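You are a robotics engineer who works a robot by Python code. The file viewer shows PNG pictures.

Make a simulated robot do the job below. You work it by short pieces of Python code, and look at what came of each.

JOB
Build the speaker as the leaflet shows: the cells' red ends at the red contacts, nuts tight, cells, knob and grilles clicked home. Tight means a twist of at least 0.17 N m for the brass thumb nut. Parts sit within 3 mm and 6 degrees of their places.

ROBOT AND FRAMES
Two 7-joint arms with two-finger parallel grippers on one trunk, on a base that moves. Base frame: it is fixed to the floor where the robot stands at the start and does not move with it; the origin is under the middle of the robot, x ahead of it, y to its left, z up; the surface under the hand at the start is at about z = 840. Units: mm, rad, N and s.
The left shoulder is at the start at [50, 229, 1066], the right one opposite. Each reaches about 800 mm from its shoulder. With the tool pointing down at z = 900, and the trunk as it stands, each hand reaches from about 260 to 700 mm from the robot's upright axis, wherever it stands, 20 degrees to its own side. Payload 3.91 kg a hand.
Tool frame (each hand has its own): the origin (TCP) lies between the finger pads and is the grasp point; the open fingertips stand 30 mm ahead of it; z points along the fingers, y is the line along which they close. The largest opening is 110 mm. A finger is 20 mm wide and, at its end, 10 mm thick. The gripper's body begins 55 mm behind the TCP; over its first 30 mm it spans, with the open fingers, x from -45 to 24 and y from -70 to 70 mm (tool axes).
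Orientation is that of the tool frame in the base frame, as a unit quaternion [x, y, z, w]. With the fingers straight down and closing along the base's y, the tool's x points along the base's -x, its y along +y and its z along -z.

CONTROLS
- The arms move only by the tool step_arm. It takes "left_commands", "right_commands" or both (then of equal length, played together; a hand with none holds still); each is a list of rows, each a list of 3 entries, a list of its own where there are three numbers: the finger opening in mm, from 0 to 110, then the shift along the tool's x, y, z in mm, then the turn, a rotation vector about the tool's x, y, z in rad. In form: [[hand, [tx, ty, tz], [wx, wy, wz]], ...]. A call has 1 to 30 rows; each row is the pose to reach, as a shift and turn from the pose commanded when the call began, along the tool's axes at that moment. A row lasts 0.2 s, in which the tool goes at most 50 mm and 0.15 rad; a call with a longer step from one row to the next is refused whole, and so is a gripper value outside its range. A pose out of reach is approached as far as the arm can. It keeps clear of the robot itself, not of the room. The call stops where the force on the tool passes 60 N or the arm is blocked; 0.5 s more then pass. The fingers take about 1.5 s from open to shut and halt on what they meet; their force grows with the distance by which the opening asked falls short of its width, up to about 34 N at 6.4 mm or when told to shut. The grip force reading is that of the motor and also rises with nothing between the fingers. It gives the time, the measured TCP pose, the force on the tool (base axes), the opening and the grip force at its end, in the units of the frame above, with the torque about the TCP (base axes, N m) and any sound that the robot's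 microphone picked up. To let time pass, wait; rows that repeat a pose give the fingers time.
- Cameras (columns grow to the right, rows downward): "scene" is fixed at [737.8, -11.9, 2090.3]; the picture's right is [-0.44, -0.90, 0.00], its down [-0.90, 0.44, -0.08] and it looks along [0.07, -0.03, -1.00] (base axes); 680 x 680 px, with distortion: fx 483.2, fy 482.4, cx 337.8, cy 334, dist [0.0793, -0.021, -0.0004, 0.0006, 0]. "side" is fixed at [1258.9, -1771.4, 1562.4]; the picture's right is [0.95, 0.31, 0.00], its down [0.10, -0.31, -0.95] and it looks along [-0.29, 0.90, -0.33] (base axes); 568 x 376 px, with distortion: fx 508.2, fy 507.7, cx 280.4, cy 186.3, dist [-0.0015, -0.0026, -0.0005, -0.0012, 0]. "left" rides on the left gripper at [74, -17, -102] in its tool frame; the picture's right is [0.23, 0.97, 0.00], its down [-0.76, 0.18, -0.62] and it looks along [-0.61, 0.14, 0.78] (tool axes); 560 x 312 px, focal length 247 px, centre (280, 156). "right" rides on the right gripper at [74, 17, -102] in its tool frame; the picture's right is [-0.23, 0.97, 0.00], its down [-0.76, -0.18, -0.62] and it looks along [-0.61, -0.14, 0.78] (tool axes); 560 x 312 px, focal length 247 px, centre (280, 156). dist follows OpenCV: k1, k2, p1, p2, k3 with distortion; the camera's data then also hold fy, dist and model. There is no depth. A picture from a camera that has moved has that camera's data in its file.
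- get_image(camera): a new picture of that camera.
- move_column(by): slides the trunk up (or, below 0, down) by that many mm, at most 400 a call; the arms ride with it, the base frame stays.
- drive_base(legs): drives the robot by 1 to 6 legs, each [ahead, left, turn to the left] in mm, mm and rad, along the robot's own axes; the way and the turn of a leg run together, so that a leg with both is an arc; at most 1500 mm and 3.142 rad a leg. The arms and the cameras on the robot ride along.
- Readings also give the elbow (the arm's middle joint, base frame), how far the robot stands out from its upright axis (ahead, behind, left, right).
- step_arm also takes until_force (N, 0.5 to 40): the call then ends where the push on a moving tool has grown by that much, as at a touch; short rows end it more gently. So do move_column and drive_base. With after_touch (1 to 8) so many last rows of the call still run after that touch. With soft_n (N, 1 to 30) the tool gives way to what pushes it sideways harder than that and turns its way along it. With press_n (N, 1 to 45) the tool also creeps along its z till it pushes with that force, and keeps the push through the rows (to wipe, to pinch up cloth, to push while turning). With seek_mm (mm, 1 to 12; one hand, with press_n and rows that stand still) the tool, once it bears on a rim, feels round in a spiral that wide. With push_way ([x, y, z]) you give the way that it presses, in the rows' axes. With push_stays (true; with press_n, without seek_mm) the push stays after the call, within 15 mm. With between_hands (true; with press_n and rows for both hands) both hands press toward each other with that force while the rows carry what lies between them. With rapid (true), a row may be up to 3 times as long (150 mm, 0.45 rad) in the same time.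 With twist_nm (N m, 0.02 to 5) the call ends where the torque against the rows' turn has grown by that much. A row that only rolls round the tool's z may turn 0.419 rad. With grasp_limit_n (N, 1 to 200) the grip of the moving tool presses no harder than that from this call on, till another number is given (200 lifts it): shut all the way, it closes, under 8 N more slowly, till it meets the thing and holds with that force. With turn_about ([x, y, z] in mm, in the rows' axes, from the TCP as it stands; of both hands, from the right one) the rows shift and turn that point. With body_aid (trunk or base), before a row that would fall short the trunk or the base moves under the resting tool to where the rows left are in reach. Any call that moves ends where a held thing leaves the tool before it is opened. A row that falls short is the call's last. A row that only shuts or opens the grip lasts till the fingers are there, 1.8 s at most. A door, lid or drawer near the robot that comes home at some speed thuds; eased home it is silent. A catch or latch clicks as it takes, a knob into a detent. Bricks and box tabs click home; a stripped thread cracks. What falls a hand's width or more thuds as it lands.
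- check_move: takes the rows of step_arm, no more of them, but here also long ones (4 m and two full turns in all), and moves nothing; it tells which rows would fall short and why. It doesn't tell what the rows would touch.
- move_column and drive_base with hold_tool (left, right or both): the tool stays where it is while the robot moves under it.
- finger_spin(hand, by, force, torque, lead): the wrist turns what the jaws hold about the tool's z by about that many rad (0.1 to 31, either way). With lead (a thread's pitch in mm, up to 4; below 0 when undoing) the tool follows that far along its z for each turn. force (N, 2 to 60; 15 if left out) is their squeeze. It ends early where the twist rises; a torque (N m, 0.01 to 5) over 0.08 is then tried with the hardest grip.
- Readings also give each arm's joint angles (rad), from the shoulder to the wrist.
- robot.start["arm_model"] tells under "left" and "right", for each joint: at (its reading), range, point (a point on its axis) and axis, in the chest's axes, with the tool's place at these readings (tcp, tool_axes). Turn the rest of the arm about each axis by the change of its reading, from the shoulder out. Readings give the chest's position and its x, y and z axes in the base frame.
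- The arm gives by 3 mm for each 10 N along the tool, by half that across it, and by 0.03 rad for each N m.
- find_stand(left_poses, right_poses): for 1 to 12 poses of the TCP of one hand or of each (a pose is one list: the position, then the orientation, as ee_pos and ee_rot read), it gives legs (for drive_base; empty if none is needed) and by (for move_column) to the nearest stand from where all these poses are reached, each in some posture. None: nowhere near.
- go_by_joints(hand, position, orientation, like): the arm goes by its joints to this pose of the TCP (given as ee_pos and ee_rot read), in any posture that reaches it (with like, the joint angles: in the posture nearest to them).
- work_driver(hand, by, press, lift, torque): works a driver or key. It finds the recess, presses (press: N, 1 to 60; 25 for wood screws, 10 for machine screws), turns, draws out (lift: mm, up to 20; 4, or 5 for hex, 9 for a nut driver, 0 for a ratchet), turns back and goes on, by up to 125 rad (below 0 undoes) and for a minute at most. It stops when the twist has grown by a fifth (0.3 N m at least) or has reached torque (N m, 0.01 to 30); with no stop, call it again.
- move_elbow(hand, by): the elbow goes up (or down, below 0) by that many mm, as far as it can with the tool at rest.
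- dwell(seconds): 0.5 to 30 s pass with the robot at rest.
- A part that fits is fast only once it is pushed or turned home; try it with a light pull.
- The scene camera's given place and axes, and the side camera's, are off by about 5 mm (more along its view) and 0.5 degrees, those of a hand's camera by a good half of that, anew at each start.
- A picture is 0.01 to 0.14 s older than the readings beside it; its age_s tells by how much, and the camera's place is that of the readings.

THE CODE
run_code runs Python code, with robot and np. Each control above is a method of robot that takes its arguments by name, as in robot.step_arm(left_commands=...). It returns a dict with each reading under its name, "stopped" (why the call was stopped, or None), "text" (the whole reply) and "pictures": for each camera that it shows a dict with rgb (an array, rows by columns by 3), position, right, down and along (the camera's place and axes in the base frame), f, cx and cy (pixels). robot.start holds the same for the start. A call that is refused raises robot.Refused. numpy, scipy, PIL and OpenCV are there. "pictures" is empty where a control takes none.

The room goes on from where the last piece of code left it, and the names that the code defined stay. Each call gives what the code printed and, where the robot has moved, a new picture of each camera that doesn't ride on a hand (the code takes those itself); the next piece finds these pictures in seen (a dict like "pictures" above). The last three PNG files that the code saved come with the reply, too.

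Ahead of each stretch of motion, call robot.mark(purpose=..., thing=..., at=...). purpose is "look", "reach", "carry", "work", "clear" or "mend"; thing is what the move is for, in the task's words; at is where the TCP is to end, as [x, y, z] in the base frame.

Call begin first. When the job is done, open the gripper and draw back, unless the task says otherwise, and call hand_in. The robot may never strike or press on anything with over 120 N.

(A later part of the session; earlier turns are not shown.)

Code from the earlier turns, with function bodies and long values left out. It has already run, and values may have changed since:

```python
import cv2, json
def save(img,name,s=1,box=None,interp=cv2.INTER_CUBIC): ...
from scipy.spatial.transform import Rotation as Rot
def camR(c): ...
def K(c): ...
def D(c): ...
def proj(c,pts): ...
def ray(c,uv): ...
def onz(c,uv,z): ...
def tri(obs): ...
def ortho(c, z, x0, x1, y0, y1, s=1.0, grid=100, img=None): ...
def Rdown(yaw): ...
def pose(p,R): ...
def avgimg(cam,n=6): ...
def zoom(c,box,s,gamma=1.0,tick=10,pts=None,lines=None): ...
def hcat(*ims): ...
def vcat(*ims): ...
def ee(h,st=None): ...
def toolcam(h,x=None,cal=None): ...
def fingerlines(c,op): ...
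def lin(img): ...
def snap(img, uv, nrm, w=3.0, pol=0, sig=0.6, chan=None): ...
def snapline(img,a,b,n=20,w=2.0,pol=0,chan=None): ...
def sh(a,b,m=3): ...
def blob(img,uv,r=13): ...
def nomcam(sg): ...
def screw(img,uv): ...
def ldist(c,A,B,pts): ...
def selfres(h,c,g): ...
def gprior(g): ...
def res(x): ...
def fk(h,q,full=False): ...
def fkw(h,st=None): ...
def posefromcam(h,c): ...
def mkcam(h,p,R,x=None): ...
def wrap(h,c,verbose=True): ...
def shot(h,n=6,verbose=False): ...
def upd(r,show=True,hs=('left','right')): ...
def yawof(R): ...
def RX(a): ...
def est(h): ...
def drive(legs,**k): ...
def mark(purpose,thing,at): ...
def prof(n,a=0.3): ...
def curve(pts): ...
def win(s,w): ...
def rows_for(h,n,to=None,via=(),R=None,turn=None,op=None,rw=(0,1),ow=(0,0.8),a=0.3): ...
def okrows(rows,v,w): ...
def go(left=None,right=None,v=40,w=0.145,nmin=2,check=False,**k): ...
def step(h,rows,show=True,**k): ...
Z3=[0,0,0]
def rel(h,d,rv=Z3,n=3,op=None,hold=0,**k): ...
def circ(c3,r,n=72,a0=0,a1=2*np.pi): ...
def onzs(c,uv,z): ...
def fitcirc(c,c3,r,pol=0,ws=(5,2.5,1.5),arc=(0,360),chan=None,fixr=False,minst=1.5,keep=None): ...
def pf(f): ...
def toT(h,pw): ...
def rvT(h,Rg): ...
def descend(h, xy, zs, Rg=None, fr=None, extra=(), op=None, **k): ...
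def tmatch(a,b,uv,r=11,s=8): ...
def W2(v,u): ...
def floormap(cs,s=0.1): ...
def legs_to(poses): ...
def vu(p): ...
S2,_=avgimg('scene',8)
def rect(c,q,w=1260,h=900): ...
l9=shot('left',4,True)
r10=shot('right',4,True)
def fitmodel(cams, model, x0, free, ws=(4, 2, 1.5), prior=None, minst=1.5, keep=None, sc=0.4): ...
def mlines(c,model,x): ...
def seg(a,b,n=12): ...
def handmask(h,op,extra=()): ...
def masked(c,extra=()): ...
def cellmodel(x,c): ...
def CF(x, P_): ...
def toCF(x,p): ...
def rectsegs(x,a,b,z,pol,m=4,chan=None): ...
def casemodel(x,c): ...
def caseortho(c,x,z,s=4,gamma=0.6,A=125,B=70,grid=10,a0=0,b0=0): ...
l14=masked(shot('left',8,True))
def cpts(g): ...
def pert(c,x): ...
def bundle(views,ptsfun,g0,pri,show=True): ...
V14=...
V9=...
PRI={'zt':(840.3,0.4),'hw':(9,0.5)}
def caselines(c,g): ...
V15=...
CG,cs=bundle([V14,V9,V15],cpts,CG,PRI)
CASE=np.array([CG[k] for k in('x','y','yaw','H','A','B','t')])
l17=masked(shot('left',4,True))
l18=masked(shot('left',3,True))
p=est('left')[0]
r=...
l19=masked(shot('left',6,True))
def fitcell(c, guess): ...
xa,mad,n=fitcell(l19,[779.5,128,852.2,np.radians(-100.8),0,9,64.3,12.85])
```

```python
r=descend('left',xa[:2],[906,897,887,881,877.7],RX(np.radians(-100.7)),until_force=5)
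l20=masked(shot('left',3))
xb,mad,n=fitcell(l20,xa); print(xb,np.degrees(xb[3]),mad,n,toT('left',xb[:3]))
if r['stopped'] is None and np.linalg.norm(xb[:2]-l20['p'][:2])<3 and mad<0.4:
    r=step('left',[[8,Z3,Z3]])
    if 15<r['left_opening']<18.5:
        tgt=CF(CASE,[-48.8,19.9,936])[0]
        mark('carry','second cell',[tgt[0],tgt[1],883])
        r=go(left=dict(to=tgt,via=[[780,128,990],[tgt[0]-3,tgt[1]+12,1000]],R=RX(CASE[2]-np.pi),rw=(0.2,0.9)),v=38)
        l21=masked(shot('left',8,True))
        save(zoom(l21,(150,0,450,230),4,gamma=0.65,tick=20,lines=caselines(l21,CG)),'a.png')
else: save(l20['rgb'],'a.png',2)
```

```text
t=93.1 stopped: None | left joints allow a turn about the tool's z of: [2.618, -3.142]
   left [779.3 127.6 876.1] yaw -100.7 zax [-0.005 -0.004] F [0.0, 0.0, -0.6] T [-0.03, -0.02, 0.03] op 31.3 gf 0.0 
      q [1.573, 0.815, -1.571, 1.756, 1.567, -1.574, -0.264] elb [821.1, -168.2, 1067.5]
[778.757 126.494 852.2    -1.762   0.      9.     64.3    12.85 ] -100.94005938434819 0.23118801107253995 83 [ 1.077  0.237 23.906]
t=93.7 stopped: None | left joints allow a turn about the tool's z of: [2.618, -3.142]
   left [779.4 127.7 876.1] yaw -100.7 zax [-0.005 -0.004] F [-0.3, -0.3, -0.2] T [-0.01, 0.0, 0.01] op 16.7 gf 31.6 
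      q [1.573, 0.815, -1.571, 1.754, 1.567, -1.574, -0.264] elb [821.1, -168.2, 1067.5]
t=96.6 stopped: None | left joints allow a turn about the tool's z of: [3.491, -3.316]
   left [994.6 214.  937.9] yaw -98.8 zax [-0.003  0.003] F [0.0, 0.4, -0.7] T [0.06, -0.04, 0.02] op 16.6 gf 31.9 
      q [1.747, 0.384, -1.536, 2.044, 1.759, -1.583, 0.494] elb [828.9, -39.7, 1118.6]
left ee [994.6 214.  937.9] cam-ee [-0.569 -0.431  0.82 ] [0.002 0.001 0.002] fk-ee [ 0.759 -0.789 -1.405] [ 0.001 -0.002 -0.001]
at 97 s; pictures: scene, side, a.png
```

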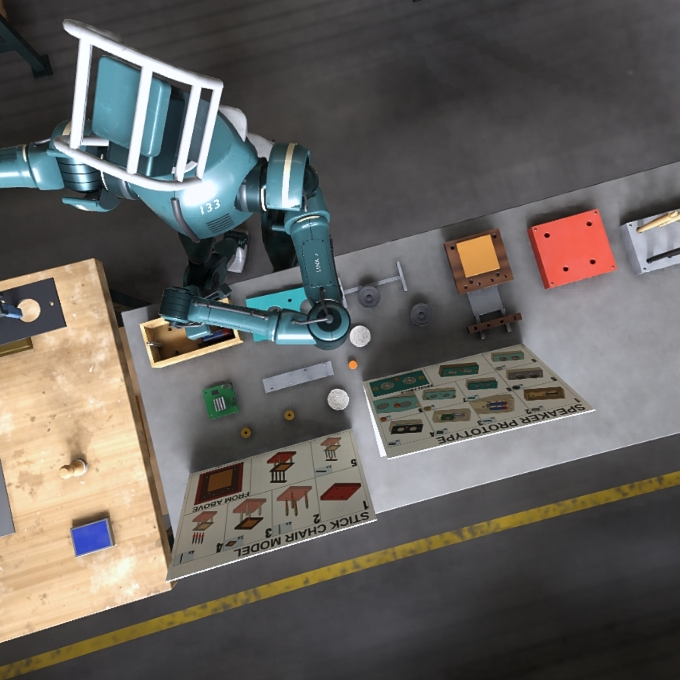

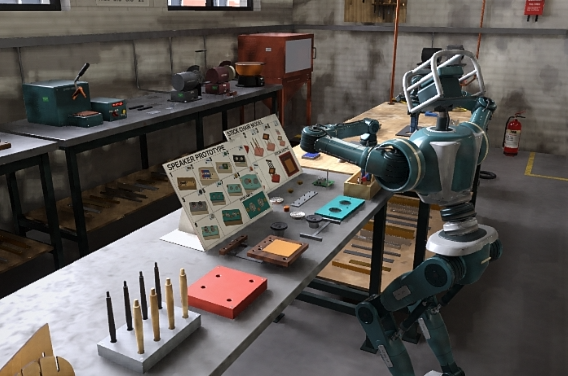

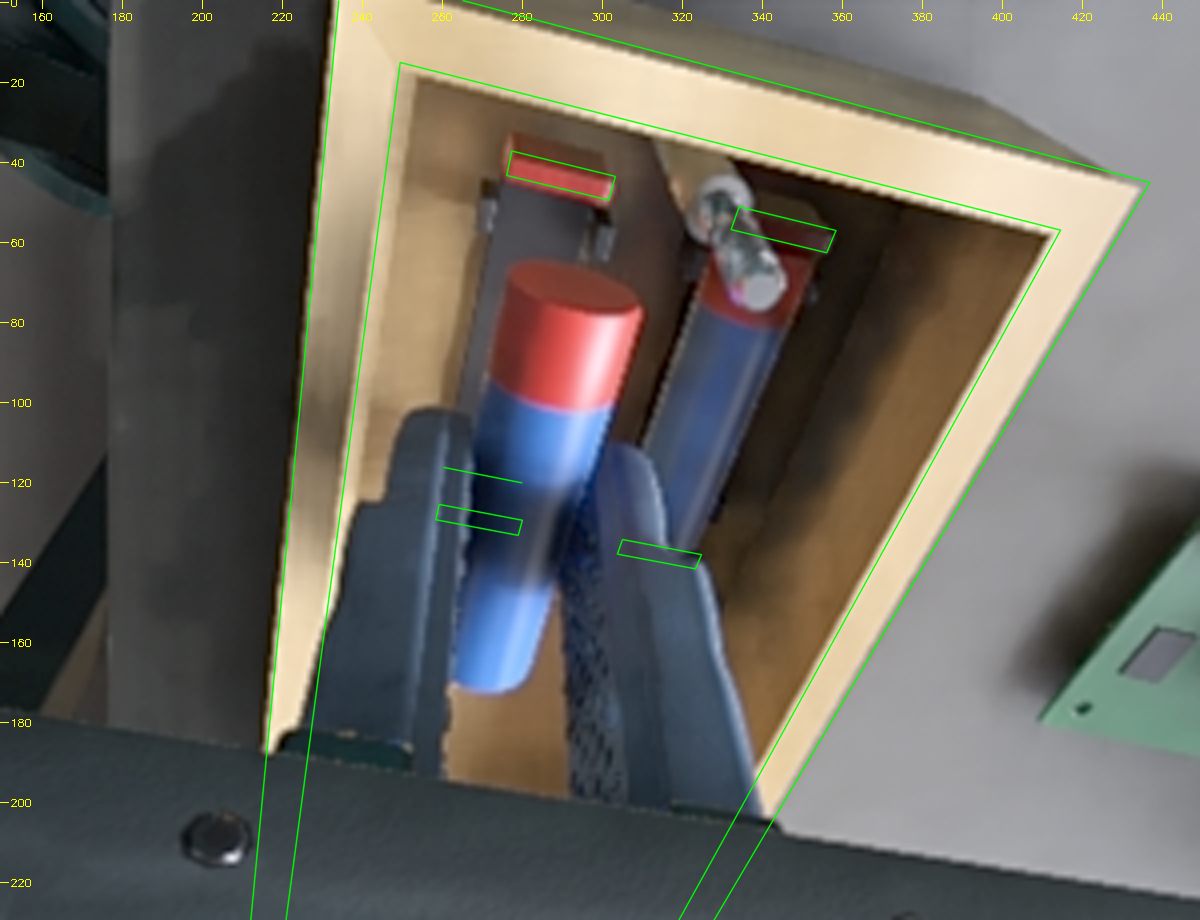

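```python
im=l21['rgb']
V21=dict(c=l21,sd=(1.0,0.002),pts={'studn':(340.3,72.3)},
  lines={('ronF','rofF'):snapline(im,(232.3,5),(215,183),40,2),('ronB','rofB'):snapline(im,(431,52),(346,200),40,2),('rinB','rifB'):snapline(im,(408,64),(340,188),30,2),
         ('rinB','rinF'):snapline(im,(405,56.5),(258,19.5),60,2),('ronB','ronF'):snapline(im,(428,45),(268,2.5),40,2)})
CG,cs=bundle([V14,V9,V15,V21],cpts,CG,PRI)
CASE=np.array([CG[k] for k in('x','y','yaw','H','A','B','t')])
c=cs[3]
def heldcell(s,z=24.8):
    xd,mad,n=fitmodel([s],cellmodel,[*(s['p']+s['R'].apply([0.7,0,z])),yawof(s['R']),0,9,65,12.85],[0,1,3,4],ws=(2,1.5,1.5)); ct=s['R'].inv().apply(xd[:3]-s['p']); print(xd,np.degrees(xd[3]),mad,n,ct); return ct
ct=heldcell(l21)
cc=toCF(CASE,c['p']+c['R'].apply(ct)); slot=np.array([(CG['ar']+CG['ak'])/2,CG['bs']])
print('cell',cc,'slot',slot,np.degrees(yawof(c['R'])),c['R'].as_matrix()[:,2])
tgt=l21['p']+CF(CASE,[*slot,0])[0]-CF(CASE,[*cc[:2],0])[0]; print(tgt)
if np.linalg.norm(slot-cc[:2])<3:
    r=descend('left',tgt,[931,920,909,903,901],RX(CASE[2]-np.pi),until_force=4)
    l22=masked(shot('left',8,True))
    print({k:np.round(proj(l22,v)[0],1).tolist() for k,v in cpts(CG).items() if k[0] in 'rs'})
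    save(zoom(l22,(255,30,375,130),8,gamma=0.55,tick=5),'a.png')
    save(zoom(l22,(170,0,520,230),3.5,gamma=0.65,tick=20,lines=caselines(l22,CG)),'b.png')
```

```text
view 0 [-0.221  0.081  0.017  0.    -0.     0.001] {'koF-': [0.0, 0.9], 'kbF+': [-1.0, -0.5]}
 view 1 [ 0.682  0.946 -0.215 -0.     0.    -0.   ] {'kbF-': [-0.1, 1.1], 'footnB': [0.3, 0.9]}
 view 2 [-0.162 -1.072  2.037  0.001  0.001 -0.001] {}
 view 3 [-0.445 -0.715  0.41   0.001  0.001  0.   ] {'studn': [-1.2, -0.2]}
x 982.56(0.50), y 265.30(0.80), yaw 81.37(0.07), A 108.66(0.47), B 54.55(0.26), t 8.29(0.06), H 900.49(0.74), zf 849.49(0.96), bs 19.91(0.19), hw 8.90(0.10), ar -81.52(0.49), tc 3.89(0.14), ak -15.45(0.84), zc 865.51(1.57), zb 850.13(1.75), ast 92.40(0.45), zs 928.56(0.84), a1 0.74(1.44), a2 60.28(2.37), bp 30.03(0.40), zp 853.26(2.29), zpin 859.91(2.88), zt 840.15(0.44) cost 40.3
[993.857 213.619 913.098  -1.715   0.008   9.     65.     12.85 ] -98.2506348248878 0.14260777662930818 52 [ 0.554  0.601 24.802]
cell [-50.149  18.558 913.509] slot [-48.483  19.907] -98.73325891379243 [-0.004  0.004 -1.   ]
[996.184 215.445 937.9  ]
t=98.7 stopped: None | left joints allow a turn about the tool's z of: [3.491, -2.443]
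   left [996.9 214.2 900.4] yaw -98.8 zax [-0.003  0.003] F [0.2, -0.1, -0.7] T [0.01, 0.01, 0.01] op 16.6 gf 32.0 
      q [1.682, 0.377, -1.595, 2.059, 1.669, -1.534, 0.51] elb [827.3, -34.4, 1100.9]
left ee [996.9 214.2 900.4] cam-ee [0.414 0.137 1.991] [ 0.002 -0.001  0.002] fk-ee [ 0.373  0.182 -0.308] [ 0.    -0.004 -0.   ]
{'studn': [368.5, 109.9], 'ronB': [486.1, 70.0], 'rinB': [456.0, 84.2], 'ronF': [226.7, 3.2], 'rinF': [246.3, 33.2], 'studf': [266.4, 311.8], 'rofB': [320.2, 290.2], 'rifB': [314.7, 285.5], 'rofF': [204.6, 278.4], 'rifF': [214.5, 275.1], 'riB-': [375.4, 84.1], 'roB-': [378.5, 77.8], 'riB+': [346.9, 77.5], 'roB+': [349.5, 71.0], 'riF-': [310.3, 69.1], 'roF-': [312.4, 62.2], 'riF+': [279.5, 62.0], 'roF+': [281.0, 54.9]}
at 99 s; pictures: scene, side, a.png, b.png
```

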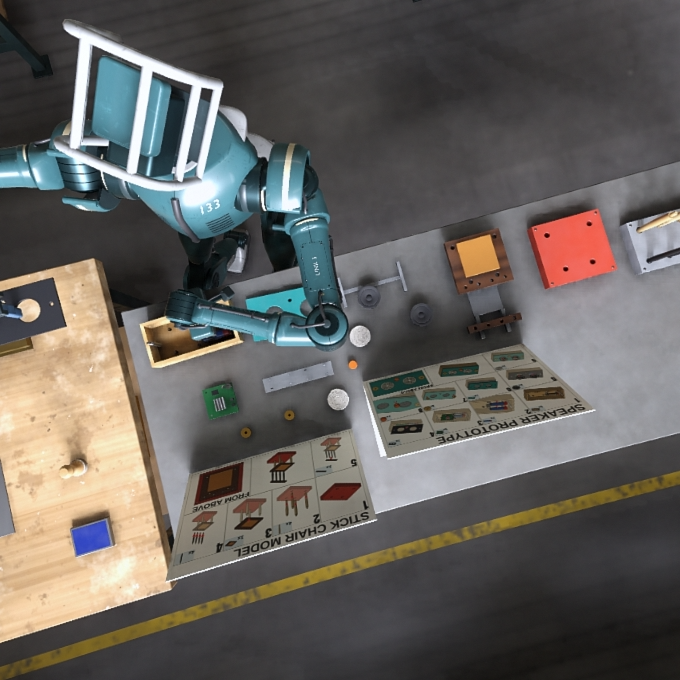

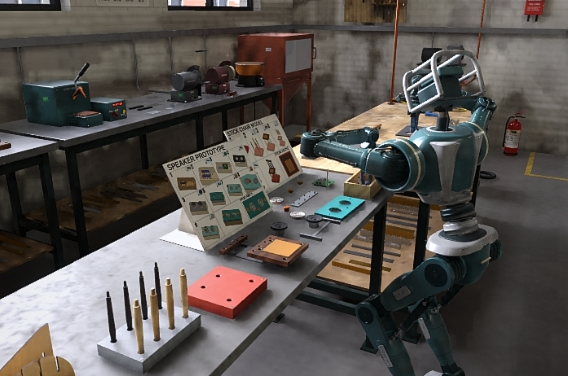

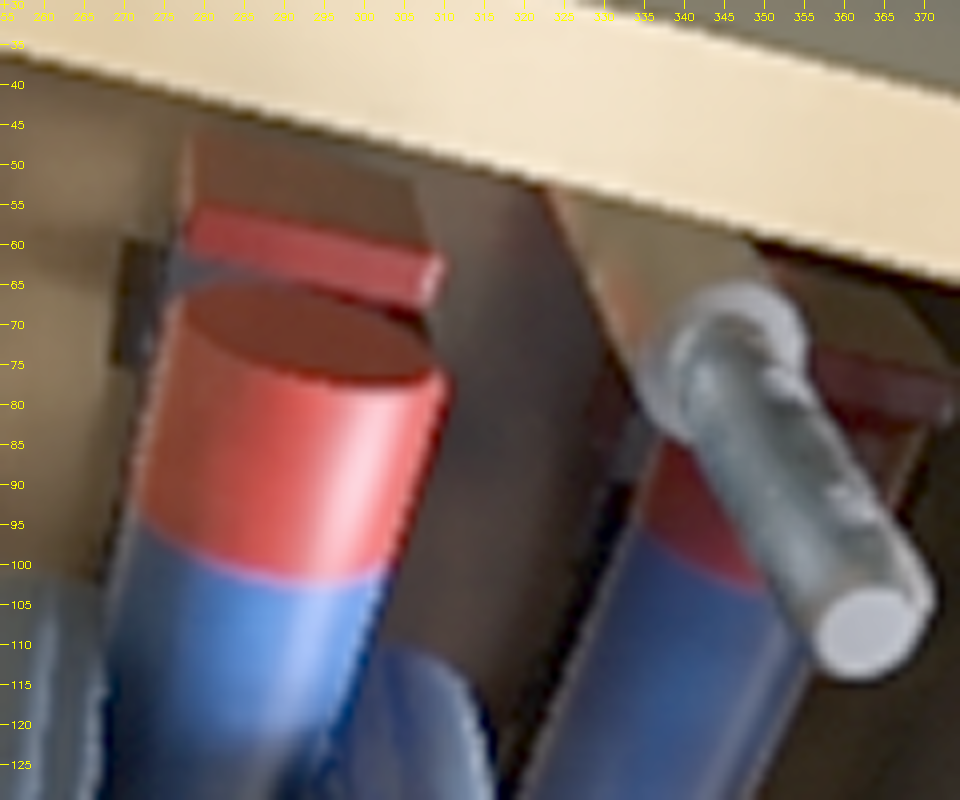

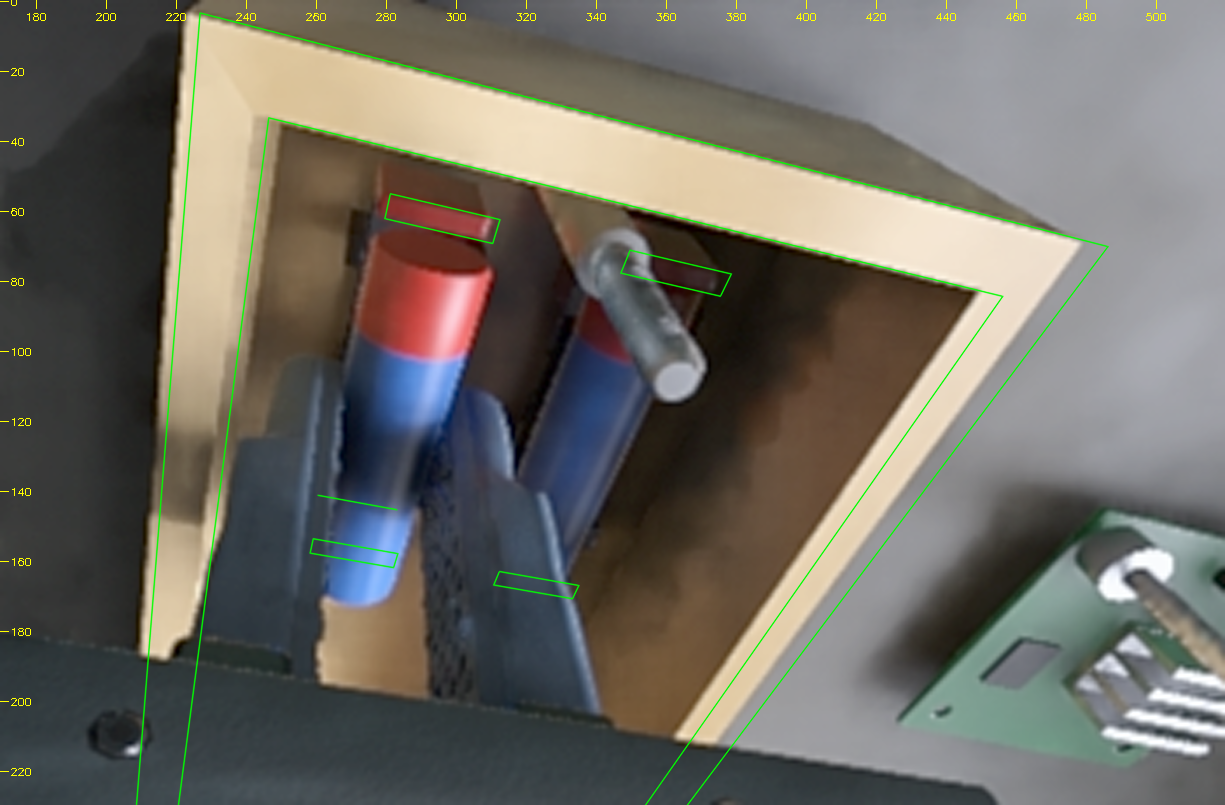

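```python
im=l22['rgb']
V22=dict(c=l22,sd=(1.0,0.002),pts={'studn':(363.3,108.6),'roF+':(278.4,54.3),'riF+':(277.3,61),'roF-':(310,61.6),'riF-':(308,68.4)},
  lines={('ronF','rofF'):snapline(im,(222,10),(210,182),40,2),('ronB','rofB'):snapline(im,(474,74),(379,206),40,2),('rinB','rifB'):snapline(im,(445,89),(366,204),30,2),
         ('rinB','rinF'):snapline(im,(442,81),(254,36),60,2),('ronB','ronF'):snapline(im,(470,66.5),(235,6),40,2)})
VIEWS=[V14,V9,V15,V21,V22]
CG,cs=bundle(VIEWS,cpts,CG,PRI)
CASE=np.array([CG[k] for k in('x','y','yaw','H','A','B','t')])
c=cs[4]; ct=heldcell(l22)
cc=toCF(CASE,c['p']+c['R'].apply(ct)); slot=np.array([(CG['ar']+CG['ak'])/2,CG['bs']])
print('cell',cc,'slot',slot,np.degrees(yawof(c['R'])),c['R'].as_matrix()[:,2])
d=l22['R'].inv().apply(CF(CASE,[*slot,0])[0]-CF(CASE,[*cc[:2],0])[0]); print(d)
if np.linalg.norm(d)<2:
    mark('work','second cell',[996.5,215,883])
    r=step('left',[[8,(d[0],d[1],z),Z3] for z in (1,3,6,9,12,14,16,17.5,19,20.5,22)],until_force=8)
    l23=masked(shot('left',4,True))
    save(zoom(l23,(230,30,390,190),6,gamma=0.55,tick=10),'a.png')
```

```text
view 0 [-0.039  0.153 -0.083 -0.001 -0.     0.   ] {'koF-': [0.1, 0.8], 'kbF+': [-1.0, -0.6]}
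 view 1 [ 0.827  1.059 -0.328 -0.001  0.    -0.   ] {'kbF-': [0.1, 1.2], 'studf': [-1.6, 0.8], 'footnB': [0.2, 0.9]}
 view 2 [ 0.021 -1.004  1.948  0.002  0.001 -0.001] {}
 view 3 [-0.217 -0.66   0.356  0.001  0.001  0.001] {}
 view 4 [-1.433 -0.244  1.87   0.002  0.    -0.   ] {}
x 982.74(0.48), y 265.43(0.78), yaw 81.38(0.06), A 108.69(0.50), B 54.66(0.27), t 8.30(0.06), H 900.14(0.78), zf 849.05(1.02), bs 19.70(0.12), hw 8.84(0.08), ar -82.01(0.43), tc 3.83(0.12), ak -16.50(0.46), zc 866.86(1.06), zb 851.60(1.22), ast 92.77(0.47), zs 929.35(0.78), a1 0.42(1.42), a2 59.81(2.33), bp 29.98(0.39), zp 853.48(2.28), zpin 860.12(2.86), zt 840.05(0.50) cost 47.1
[996.314 213.868 875.598  -1.714   0.008   9.     65.     12.85 ] -98.22675983919886 0.1203024980032446 44 [ 0.482  0.453 24.802]
cell [-49.355  19.751 877.468] slot [-49.254  19.702] -98.78308105671162 [-0.003  0.005 -1.   ]
[-0.1    0.049  0.   ]
t=100.9 stopped: stopped in row 9 (left hand): the force on the tool changed by as much as was asked; the commanded pose now lies on the row's line, as far along as the tool got | left joints allow a turn about the tool's z of: [3.491, -2.443] ; stopped in row 9 (left hand): the force on the tool changed by as much as was asked; the commanded pose now lies on the row's line, as far along as the tool got
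   left [995.8 215.2 887.2] yaw -98.8 zax [-0.001  0.004] F [0.6, -0.4, -2.5] T [0.06, 0.0, 0.05] op 16.6 gf 31.8 
      q [1.656, 0.375, -1.618, 2.059, 1.63, -1.517, 0.513] elb [827.0, -33.6, 1092.6]
left ee [995.8 215.2 887.2] cam-ee [0.919 0.327 0.746] [ 0.002 -0.001  0.002] fk-ee [ 0.636 -0.038 -1.344] [-0.    -0.     0.001]
at 101 s; pictures: scene, side, a.png
```

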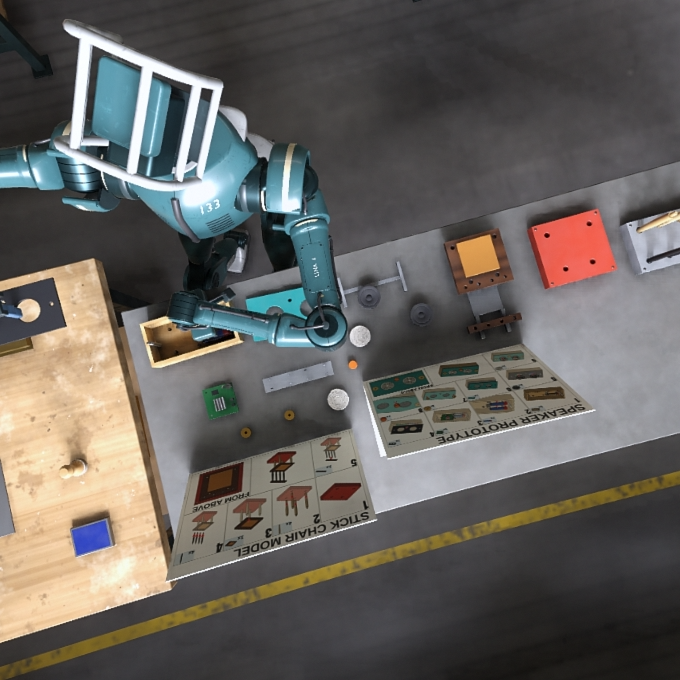

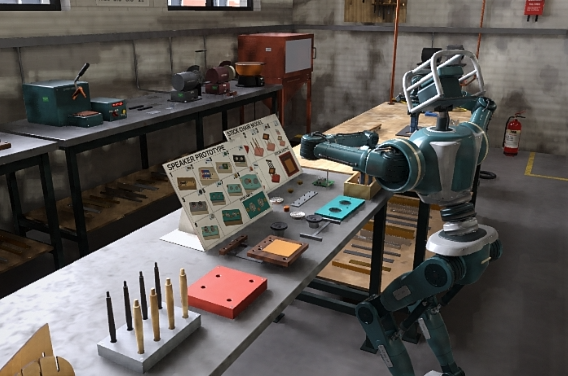

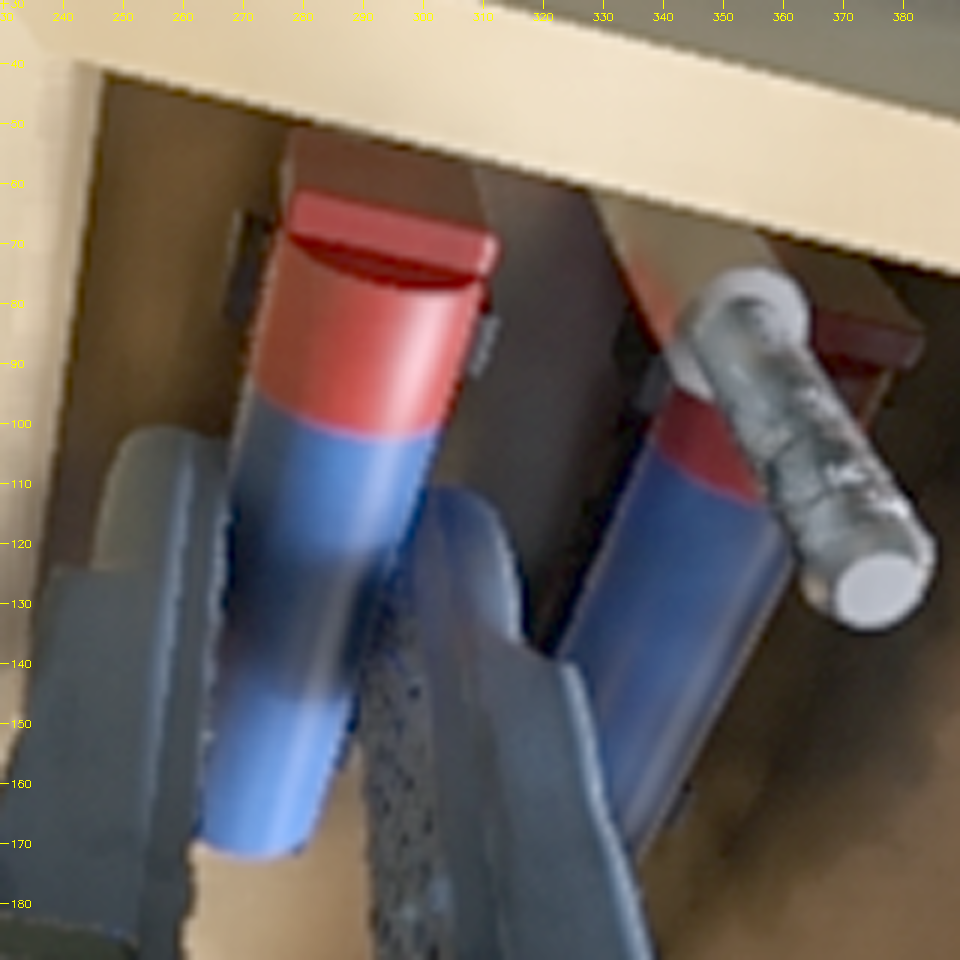

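```python
r=step('left',[[8,(0,0,z),Z3] for z in (2,4,6,7.5,9.3,9.3)])
l24=masked(shot('left',3))
if 'snap' in r['text']:
    dz=-(r['left_force'][2]+2.5)*0.48
    r=step('left',[[8,(0,0,z),Z3] for z in (dz*0.6,dz,dz,dz)])
    l25=masked(shot('left',3))
    print([tmatch(l24,l25,uv) for uv in [(375,130),(292,75),(288,98)]])
save(zoom(l24,(230,30,390,190),6,gamma=0.55,tick=10),'a.png')
save(hcat(zoom(l22,(420,135,560,225),7,gamma=0.8),),'b.png')
save(hcat(zoom(r10,(0,0,80,60),8,gamma=0.7),zoom(l9,(155,110,215,170),8,gamma=0.7)),'c.png')
```

```text
t=102.2 stopped: None | left joints allow a turn about the tool's z of: [3.491, -2.443] ; heard: snap
   left [996.  214.7 882.7] yaw -98.9 zax [0. 0.] F [-2.2, -0.9, 12.3] T [-0.24, 0.08, -0.06] op 16.6 gf 31.3 
      q [1.648, 0.372, -1.623, 2.056, 1.623, -1.515, 0.511] elb [828.8, -33.1, 1089.4]
t=103.1 stopped: None | left joints allow a turn about the tool's z of: [3.491, -2.443]
   left [995.5 213.6 883.4] yaw -98.8 zax [ 0.006 -0.   ] F [0.6, -0.2, -2.8] T [0.0, -0.01, -0.05] op 16.6 gf 32.1 
      q [1.648, 0.375, -1.62, 2.056, 1.63, -1.517, 0.51] elb [823.7, -33.4, 1087.1]
[(array([ 0.5, -0.5]), 0.9748255610466003), (array([0., 0.]), 0.9992465972900391), (array([0., 0.]), 0.9995701313018799)]
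at 103 s; pictures: scene, side, a.png, b.png, c.png
```

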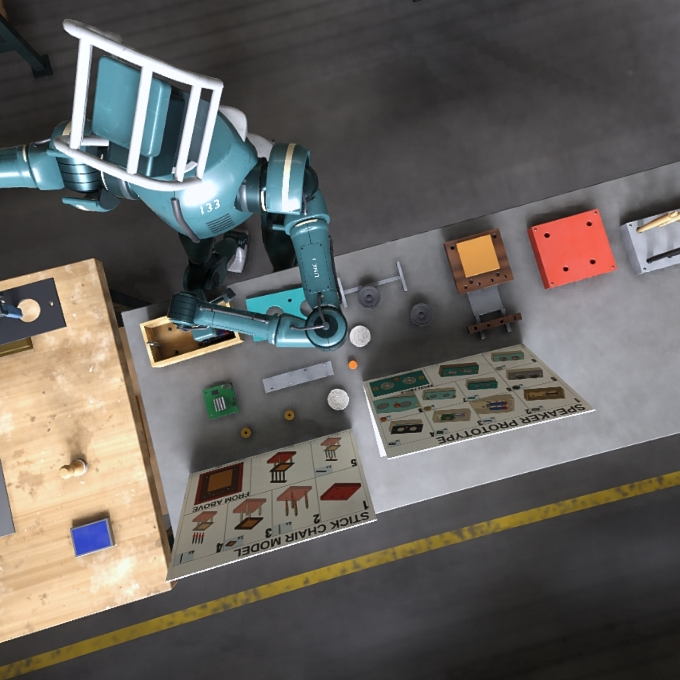

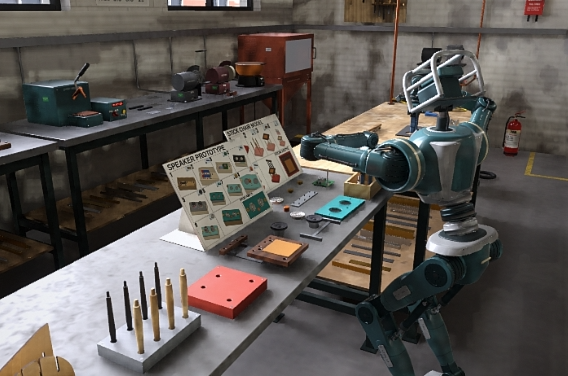

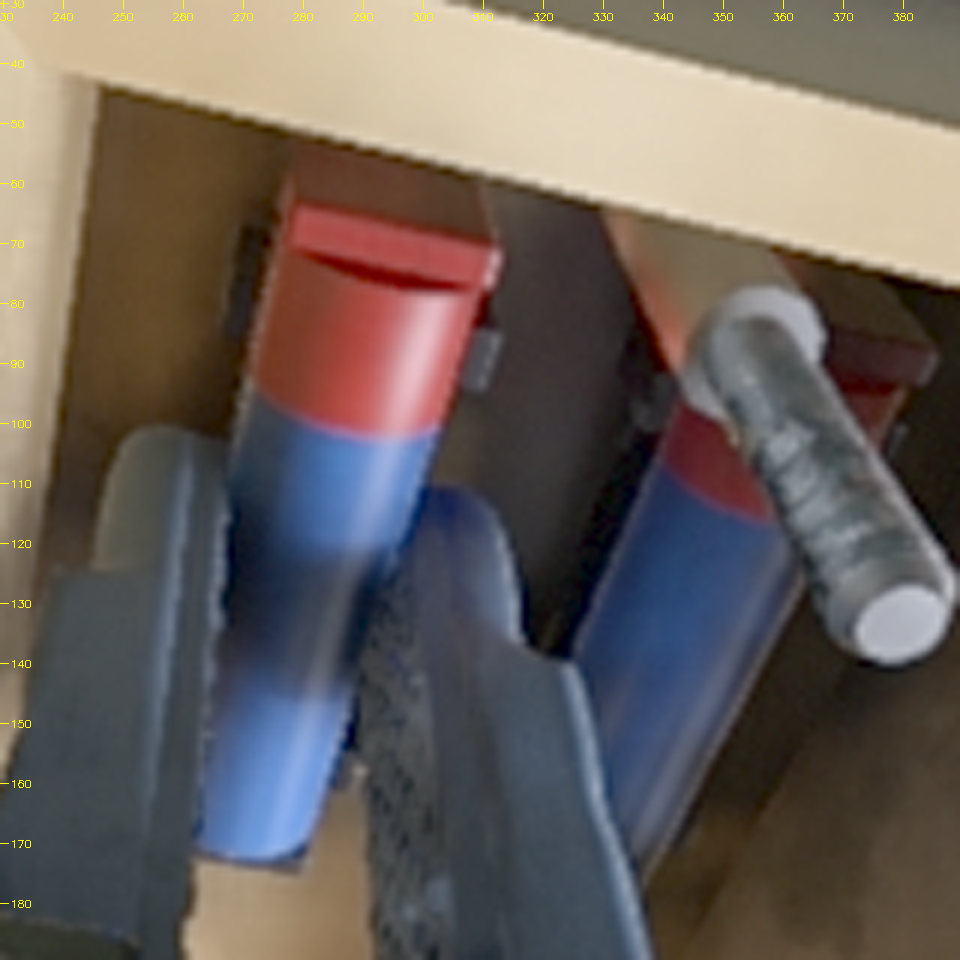

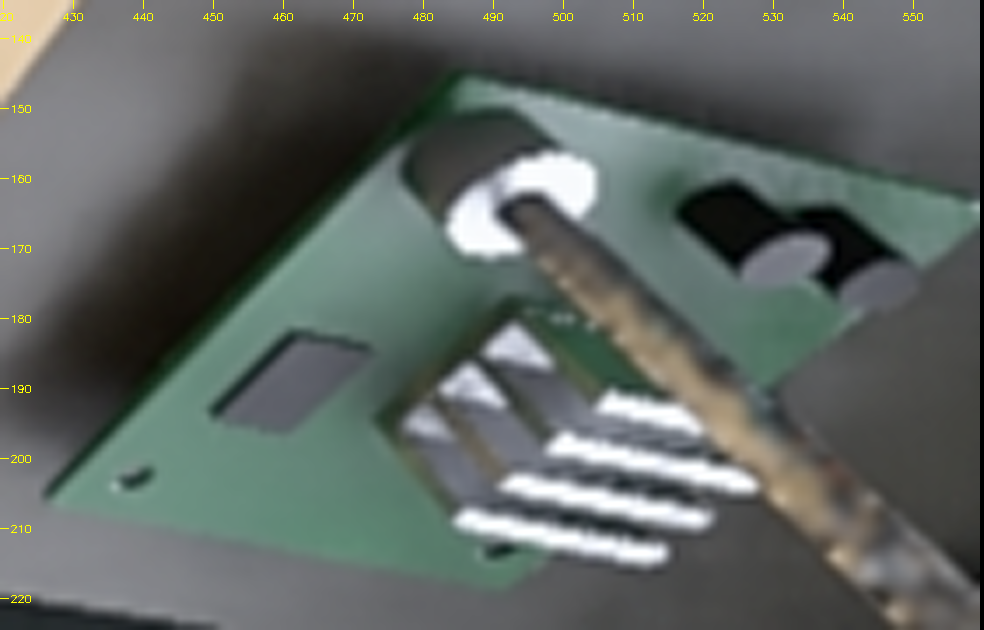

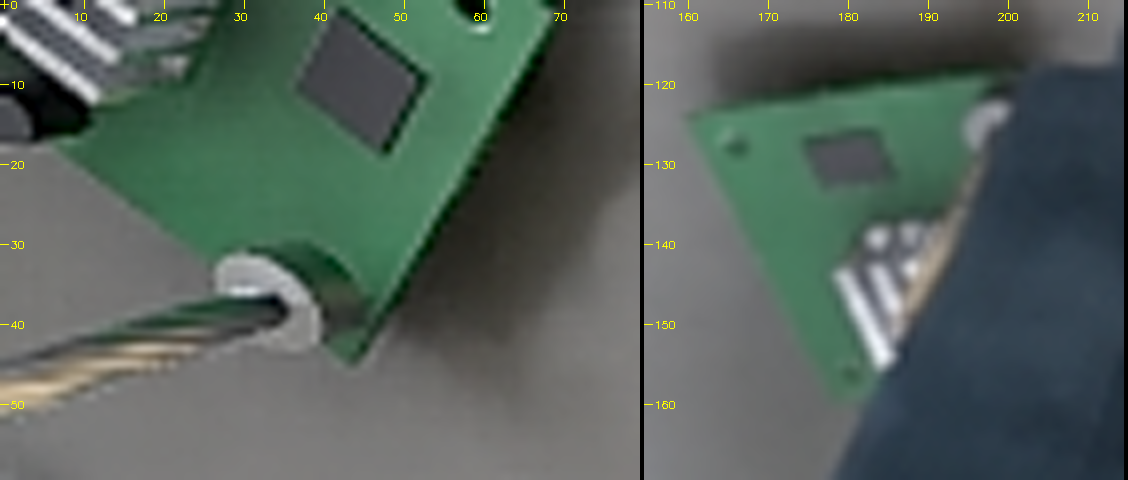

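```python
def bloc(g):
    class O: pass
    o=O(); o.__dict__.update(g); d={}
    for sb,nb in ((-1,'B'),(1,'F')):
        d['n'+nb]=(-o.A,sb*o.B,0); d['f'+nb]=(o.A,sb*o.B,0); d['h'+nb]=(o.ah,sb*o.bh,0)
        d['sn'+nb]=(o.sa-o.sA,o.sb+sb*o.sB,o.sz); d['sf'+nb]=(o.sa+o.sA,o.sb+sb*o.sB,o.sz)
    d['pot']=(o.pa,o.pb,o.pz); d['shaft']=(o.pa,o.pb,o.tz); d['sink']=(o.sa,o.sb,0); d['cen']=(0,0,0)
    return d
def place(g,d):
    Rt=Rot.from_rotvec([g.get('rx',0),g.get('ry',0),0]); o=np.array([g['x'],g['y'],g['z']])
    return {k:o+Rt.apply(CF([0,0,g['yaw']],v)[0]) for k,v in d.items()}
def bpts(g): return place(g,bloc(g))
BG=dict(x=803,y=288,z=850,yaw=np.radians(80),A=38,B=39,ah=29,bh=30,sa=5,sb=-7,sA=12,sB=15,sz=18,pa=-30,pb=30,pz=10,tz=70)
BV=[dict(c=cs[0],sd=(0.3,0.001),pts={'nF':(414,103.8),'nB':(485.7,122.8),'fF':(373.3,165.3),'fB':(433.7,178.6),'hF':(383.5,162),'hB':(432.5,172.5),'shaft':(463.3,168.3),'pot':(421.3,119.6),'snF':(433.5,146.5),'snB':(462.3,152.3),'sfF':(419.7,163.5),'sfB':(446.7,168.8)}),
    dict(c=cs[4],sd=(0.3,0.001),pts={'nF':(486,145.5),'fF':(426.6,206),'fB':(491,218.3),'hF':(439,202.8),'hB':(491,213),'pot':(494,163.6),'snF':(505,191.7),'sfF':(485,208.3),'sfB':(514.3,214)}),
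    dict(c=r10,sd=(1,0.003),pts={'nF':(43.3,45),'pot':(33,37.3),'hF':(59,1)}),
    dict(c=cs[1],sd=(0.3,0.001),pts={'fF':(159.5,124),'fB':(178.7,159.7),'hF':(166,127.7),'sfF':(179,143),'sfB':(185,155.3)})]
BG,_=bundle(BV,bpts,BG,{})
print({k:np.round(v,1).tolist() for k,v in bpts(BG).items()})
```

```text
view 0 [-0.065  0.021 -0.043  0.    -0.    -0.   ] {}
 view 1 [ 0.114 -0.029 -0.098 -0.    -0.     0.   ] {}
 view 2 [-0.33  -0.867  0.848 -0.003  0.003  0.002] {}
 view 3 [-0.015  0.069  0.081  0.     0.    -0.   ] {'sfB': [1.1, 2.2]}
x 803.82(0.89), y 279.83(0.77), z 853.11(0.99), yaw 79.38(0.19), A 37.17(0.26), B 37.42(0.29), ah 29.83(0.32), bh 29.67(0.30), sa -0.28(0.58), sb -6.33(1.02), sA 10.58(0.18), sB 15.18(0.21), sz 17.87(0.81), pa -28.53(0.33), pb 29.47(0.52), pz 9.44(0.50), tz 73.06(0.63) cost 17.1
{'nB': [760.2, 250.2, 853.1], 'fB': [773.9, 323.3, 853.1], 'hB': [780.2, 314.6, 853.1], 'snB': [780.7, 273.1, 871.0], 'sfB': [784.6, 293.9, 871.0], 'nF': [833.7, 236.4, 853.1], 'fF': [847.4, 309.5, 853.1], 'hF': [838.5, 303.7, 853.1], 'snF': [810.5, 267.5, 871.0], 'sfF': [814.4, 288.3, 871.0], 'pot': [827.5, 246.4, 862.5], 'shaft': [827.5, 246.4, 926.2], 'sink': [797.5, 280.7, 853.1], 'cen': [803.8, 279.8, 853.1]}
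at 103 s; pictures: none, as the robot has not moved
```

```python
P_=cpts(CG)
ks=['pinF','pinB','postF','postB','studn','studf']
print({k:np.round(proj(r10,P_[k])[0],1).tolist() for k in ks}); print({k:np.round(proj(S2,P_[k])[0],1).tolist() for k in P_})
save(hcat(zoom(r10,(155,90,235,160),8,gamma=0.7,pts=proj(r10,[P_[k] for k in ks]),lines=caselines(r10,CG),tick=5),zoom(l14,(195,145,280,195),8,gamma=0.8,tick=5)),'a.png')
save(zoom(S2,(135,292,248,372),11,gamma=0.75,tick=5),'b.png')
save(hcat(zoom(l9,(50,0,110,70),10,gamma=0.6,tick=5),zoom(l9,(0,40,40,70),12,gamma=1,tick=5)),'c.png')
```

```text
{'pinF': [203.0, 90.1], 'pinB': [165.4, 57.1], 'postF': [179.8, 112.9], 'postB': [143.5, 84.6], 'studn': [104.7, 165.3], 'studf': [184.1, 77.6]}
{'studn': [226.5, 319.2], 'ronB': [241.7, 339.7], 'rinB': [237.5, 337.4], 'footnB': [246.4, 341.2], 'flnB': [241.7, 338.9], 'ronF': [229.1, 297.6], 'rinF': [226.9, 301.8], 'footnF': [234.3, 301.2], 'flnF': [231.4, 304.7], 'studf': [150.9, 342.1], 'rofB': [155.3, 366.1], 'rifB': [157.7, 361.9], 'footfB': [164.2, 366.4], 'flfB': [165.3, 362.3], 'rofF': [143.1, 323.5], 'rifF': [147.3, 325.7], 'footfF': [152.5, 325.8], 'flfF': [155.3, 327.6], 'postB': [201.3, 344.4], 'pinB': [177.7, 351.2], 'riB-': [231.2, 333.8], 'roB-': [232.7, 333.4], 'kiB-': [206.1, 341.5], 'koB-': [204.7, 342.0], 'kbB-': [207.8, 341.9], 'riB+': [229.3, 327.2], 'roB+': [230.7, 326.8], 'kiB+': [204.2, 334.9], 'koB+': [202.7, 335.3], 'kbB+': [205.8, 335.3], 'postF': [194.7, 322.0], 'pinF': [171.1, 328.6], 'riF-': [226.8, 319.1], 'roF-': [228.3, 318.6], 'kiF-': [201.8, 326.7], 'koF-': [200.3, 327.1], 'kbF-': [203.4, 327.2], 'riF+': [224.9, 312.5], 'roF+': [226.3, 312.0], 'kiF+': [199.8, 320.1], 'koF+': [198.3, 320.5], 'kbF+': [201.5, 320.7]}
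at 103 s; pictures: a.png, b.png, c.png
```

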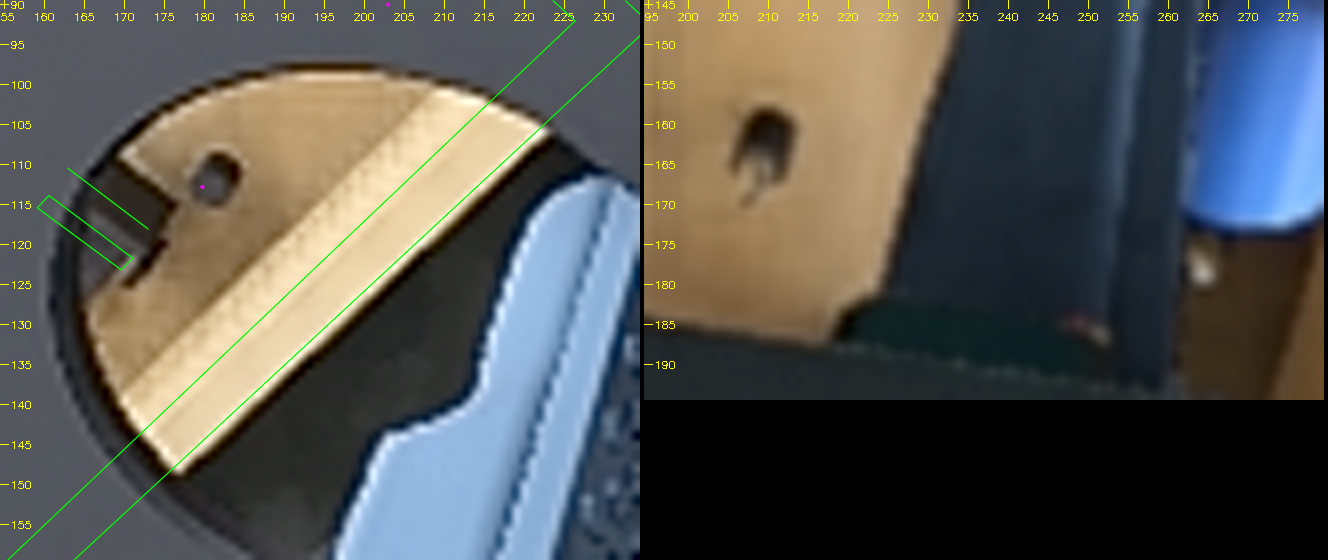

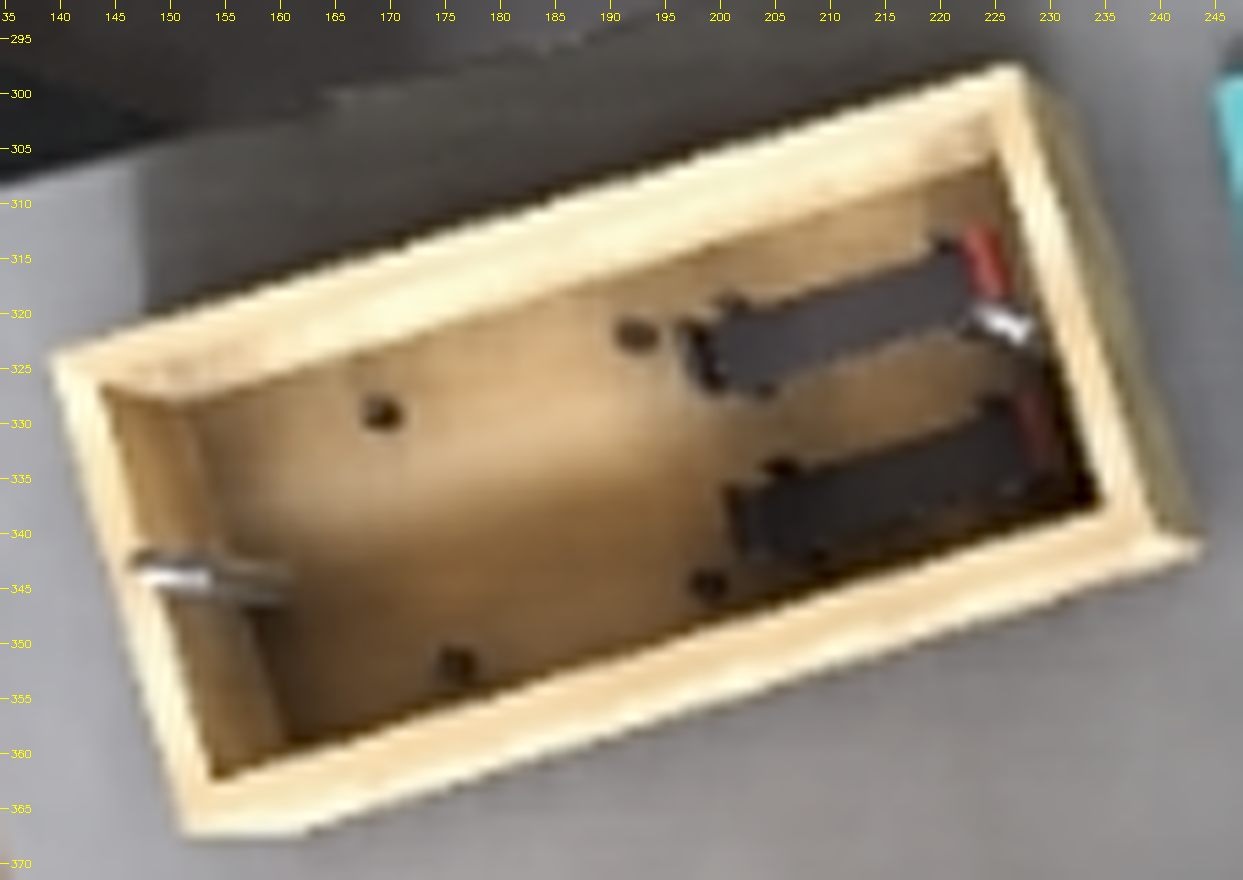

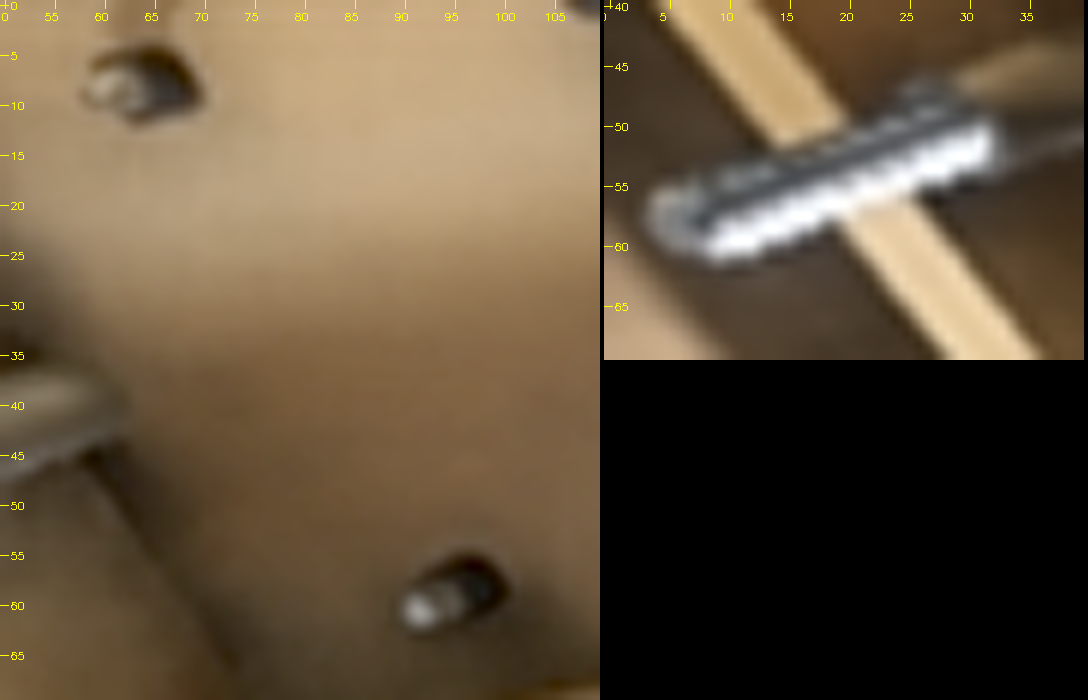

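```python
_cp=cpts
def cpts2(g):
    d=_cp(g); x=[g['x'],g['y'],g['yaw']]
    for sb,nb in ((-1,'B'),(1,'F')):
        d['pm'+nb]=CF(x,[g['a1'],sb*g['bp'],(g['zf']+g['zp'])/2])[0]; d['qm'+nb]=CF(x,[g['a2'],sb*g['bp'],(g['zf']+g['zp'])/2])[0]
    return d
im=S2['rgb']
VS=dict(c=S2,sd=(6,0.009),px=0.3,pts={'pmF':(192.4,321.9),'qmF':(169.2,329),'pmB':(199,344.6),'qmB':(176,352),'studf':(147.8,342.8),'footnB':(243.8,341.5)},
  lines={('ronF','rofF'):snapline(im,(223,298.6),(143,323),40,1.5),('rinB','rifB'):snapline(im,(231,338.5),(157,361.3),40,1.5),('rofF','rofB'):snapline(im,(140.7,328),(150.6,364),30,1.5),('rinF','rinB'):snapline(im,(226,309),(233.7,334.5),30,1.5),('ronF','ronB'):snapline(im,(228,302),(238.2,337),30,1.5),('footnB','footfB'):snapline(im,(240,342.8),(166,366),40,1.5)})
im=r10['rgb']
VR=dict(c=r10,sd=(1,0.003),pts={'postF':(180.8,113.2),'pmF':(181.5,111.7),'kbF+':(176.5,115.3),'studn':(107.8,162.3)},lines={('ronF','rofF'):snapline(im,(180,145.3),(221,108),30,2),('flnF','flfF'):snapline(im,(172,135.8),(206,103),30,2)})
V14['pts'].update(pinB=(264.4,178.2),pinF=(207.6,168.8),qmF=(209.5,162.8)); V9['pts'].update(qmF=(65,7.8),qmB=(95.8,58.6),studf=(5.3,57.8))
VIEWS=[V14,V9,V15,V21,V22,VS,VR]
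CG,cs=bundle(VIEWS,cpts2,CG,PRI)
CASE=np.array([CG[k] for k in('x','y','yaw','H','A','B','t')]); SCAL=cs[5]
mark('clear','second cell',[995,214,975])
r=step('left',[[21.5,Z3,Z3]],show=False)
p=est('left')[0]; q=bpts(BG)['sink']
mark('reach','board',[q[0],q[1],888])
r=go(left=dict(to=[q[0],q[1],922],via=[[p[0]-0.3,p[1],945],[p[0]-0.3,p[1],1000],[q[0],q[1],1000],[q[0],q[1],955]],R=RX(BG['yaw']-np.pi),op=44,ow=(0.3,1),rw=(0.3,0.8)),v=38)
l26=masked(shot('left',8,True))
print({k:np.round(proj(l26,v)[0],1).tolist() for k,v in bpts(BG).items()})
save(zoom(l26,(180,20,380,190),6,gamma=0.75,tick=10),'a.png')
```

```text
view 0 [ 0.004  0.409 -0.216 -0.001  0.     0.   ] {'koF-': [0.1, 0.9], 'kbF+': [-0.9, -0.5]}
 view 1 [ 0.806  0.613  0.117  0.    -0.    -0.   ] {'kbF-': [0.0, 1.1], 'footnB': [0.1, 1.4]}
 view 2 [ 0.069 -0.796  1.407  0.002  0.001 -0.001] {'footnB': [0.9, 1.3]}
 view 3 [ 0.227 -0.522  0.146  0.001  0.001  0.001] {}
 view 4 [-0.951 -0.107  1.274  0.002  0.001 -0.   ] {}
 view 5 [ 1.123  3.761 -7.66  -0.006  0.002 -0.002] {'studf': [-0.8, -0.2]}
 view 6 [-1.036 -0.674  0.676 -0.005  0.003  0.   ] {'studn': [0.0, 0.8]}
x 983.00(0.45), y 266.82(0.75), yaw 81.37(0.06), A 109.72(0.48), B 55.22(0.28), t 8.40(0.06), H 898.47(0.92), zf 846.94(1.16), bs 19.94(0.12), hw 8.95(0.07), ar -82.64(0.41), tc 3.88(0.12), ak -16.21(0.39), zc 864.43(1.10), zb 848.75(1.21), ast 93.54(0.41), zs 927.77(0.89), a1 -2.00(0.49), a2 58.38(0.48), bp 29.81(0.19), zp 854.97(1.11), zpin 860.96(1.13), zt 839.77(0.80) cost 60.9
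t=106.7 stopped: None | left joints allow a turn about the tool's z of: [2.618, -3.142]
   left [799.1 279.2 921.5] yaw -100.4 zax [-0.003 -0.003] F [-0.3, -0.8, 0.2] T [0.0, 0.01, 0.03] op 43.6 gf 0.0 
      q [1.66, 0.321, -1.566, 1.292, 1.639, -1.628, -0.227] elb [833.0, -17.0, 1095.4]
left ee [799.1 279.2 921.5] cam-ee [-0.951  0.963  0.767] [0.001 0.001 0.003] fk-ee [-0.412  0.893 -0.691] [ 0.     0.001 -0.003]
{'nB': [337.8, 56.1], 'fB': [305.7, 143.2], 'hB': [299.4, 134.5], 'snB': [306.2, 97.8], 'sfB': [297.7, 124.1], 'nF': [226.9, 28.3], 'fF': [217.9, 126.2], 'hF': [228.3, 120.5], 'snF': [262.0, 88.1], 'sfF': [256.5, 115.7], 'pot': [235.7, 49.5], 'shaft': [215.3, 91.7], 'sink': [280.6, 95.9], 'cen': [272.2, 94.4]}
at 107 s; pictures: scene, side, a.png
```

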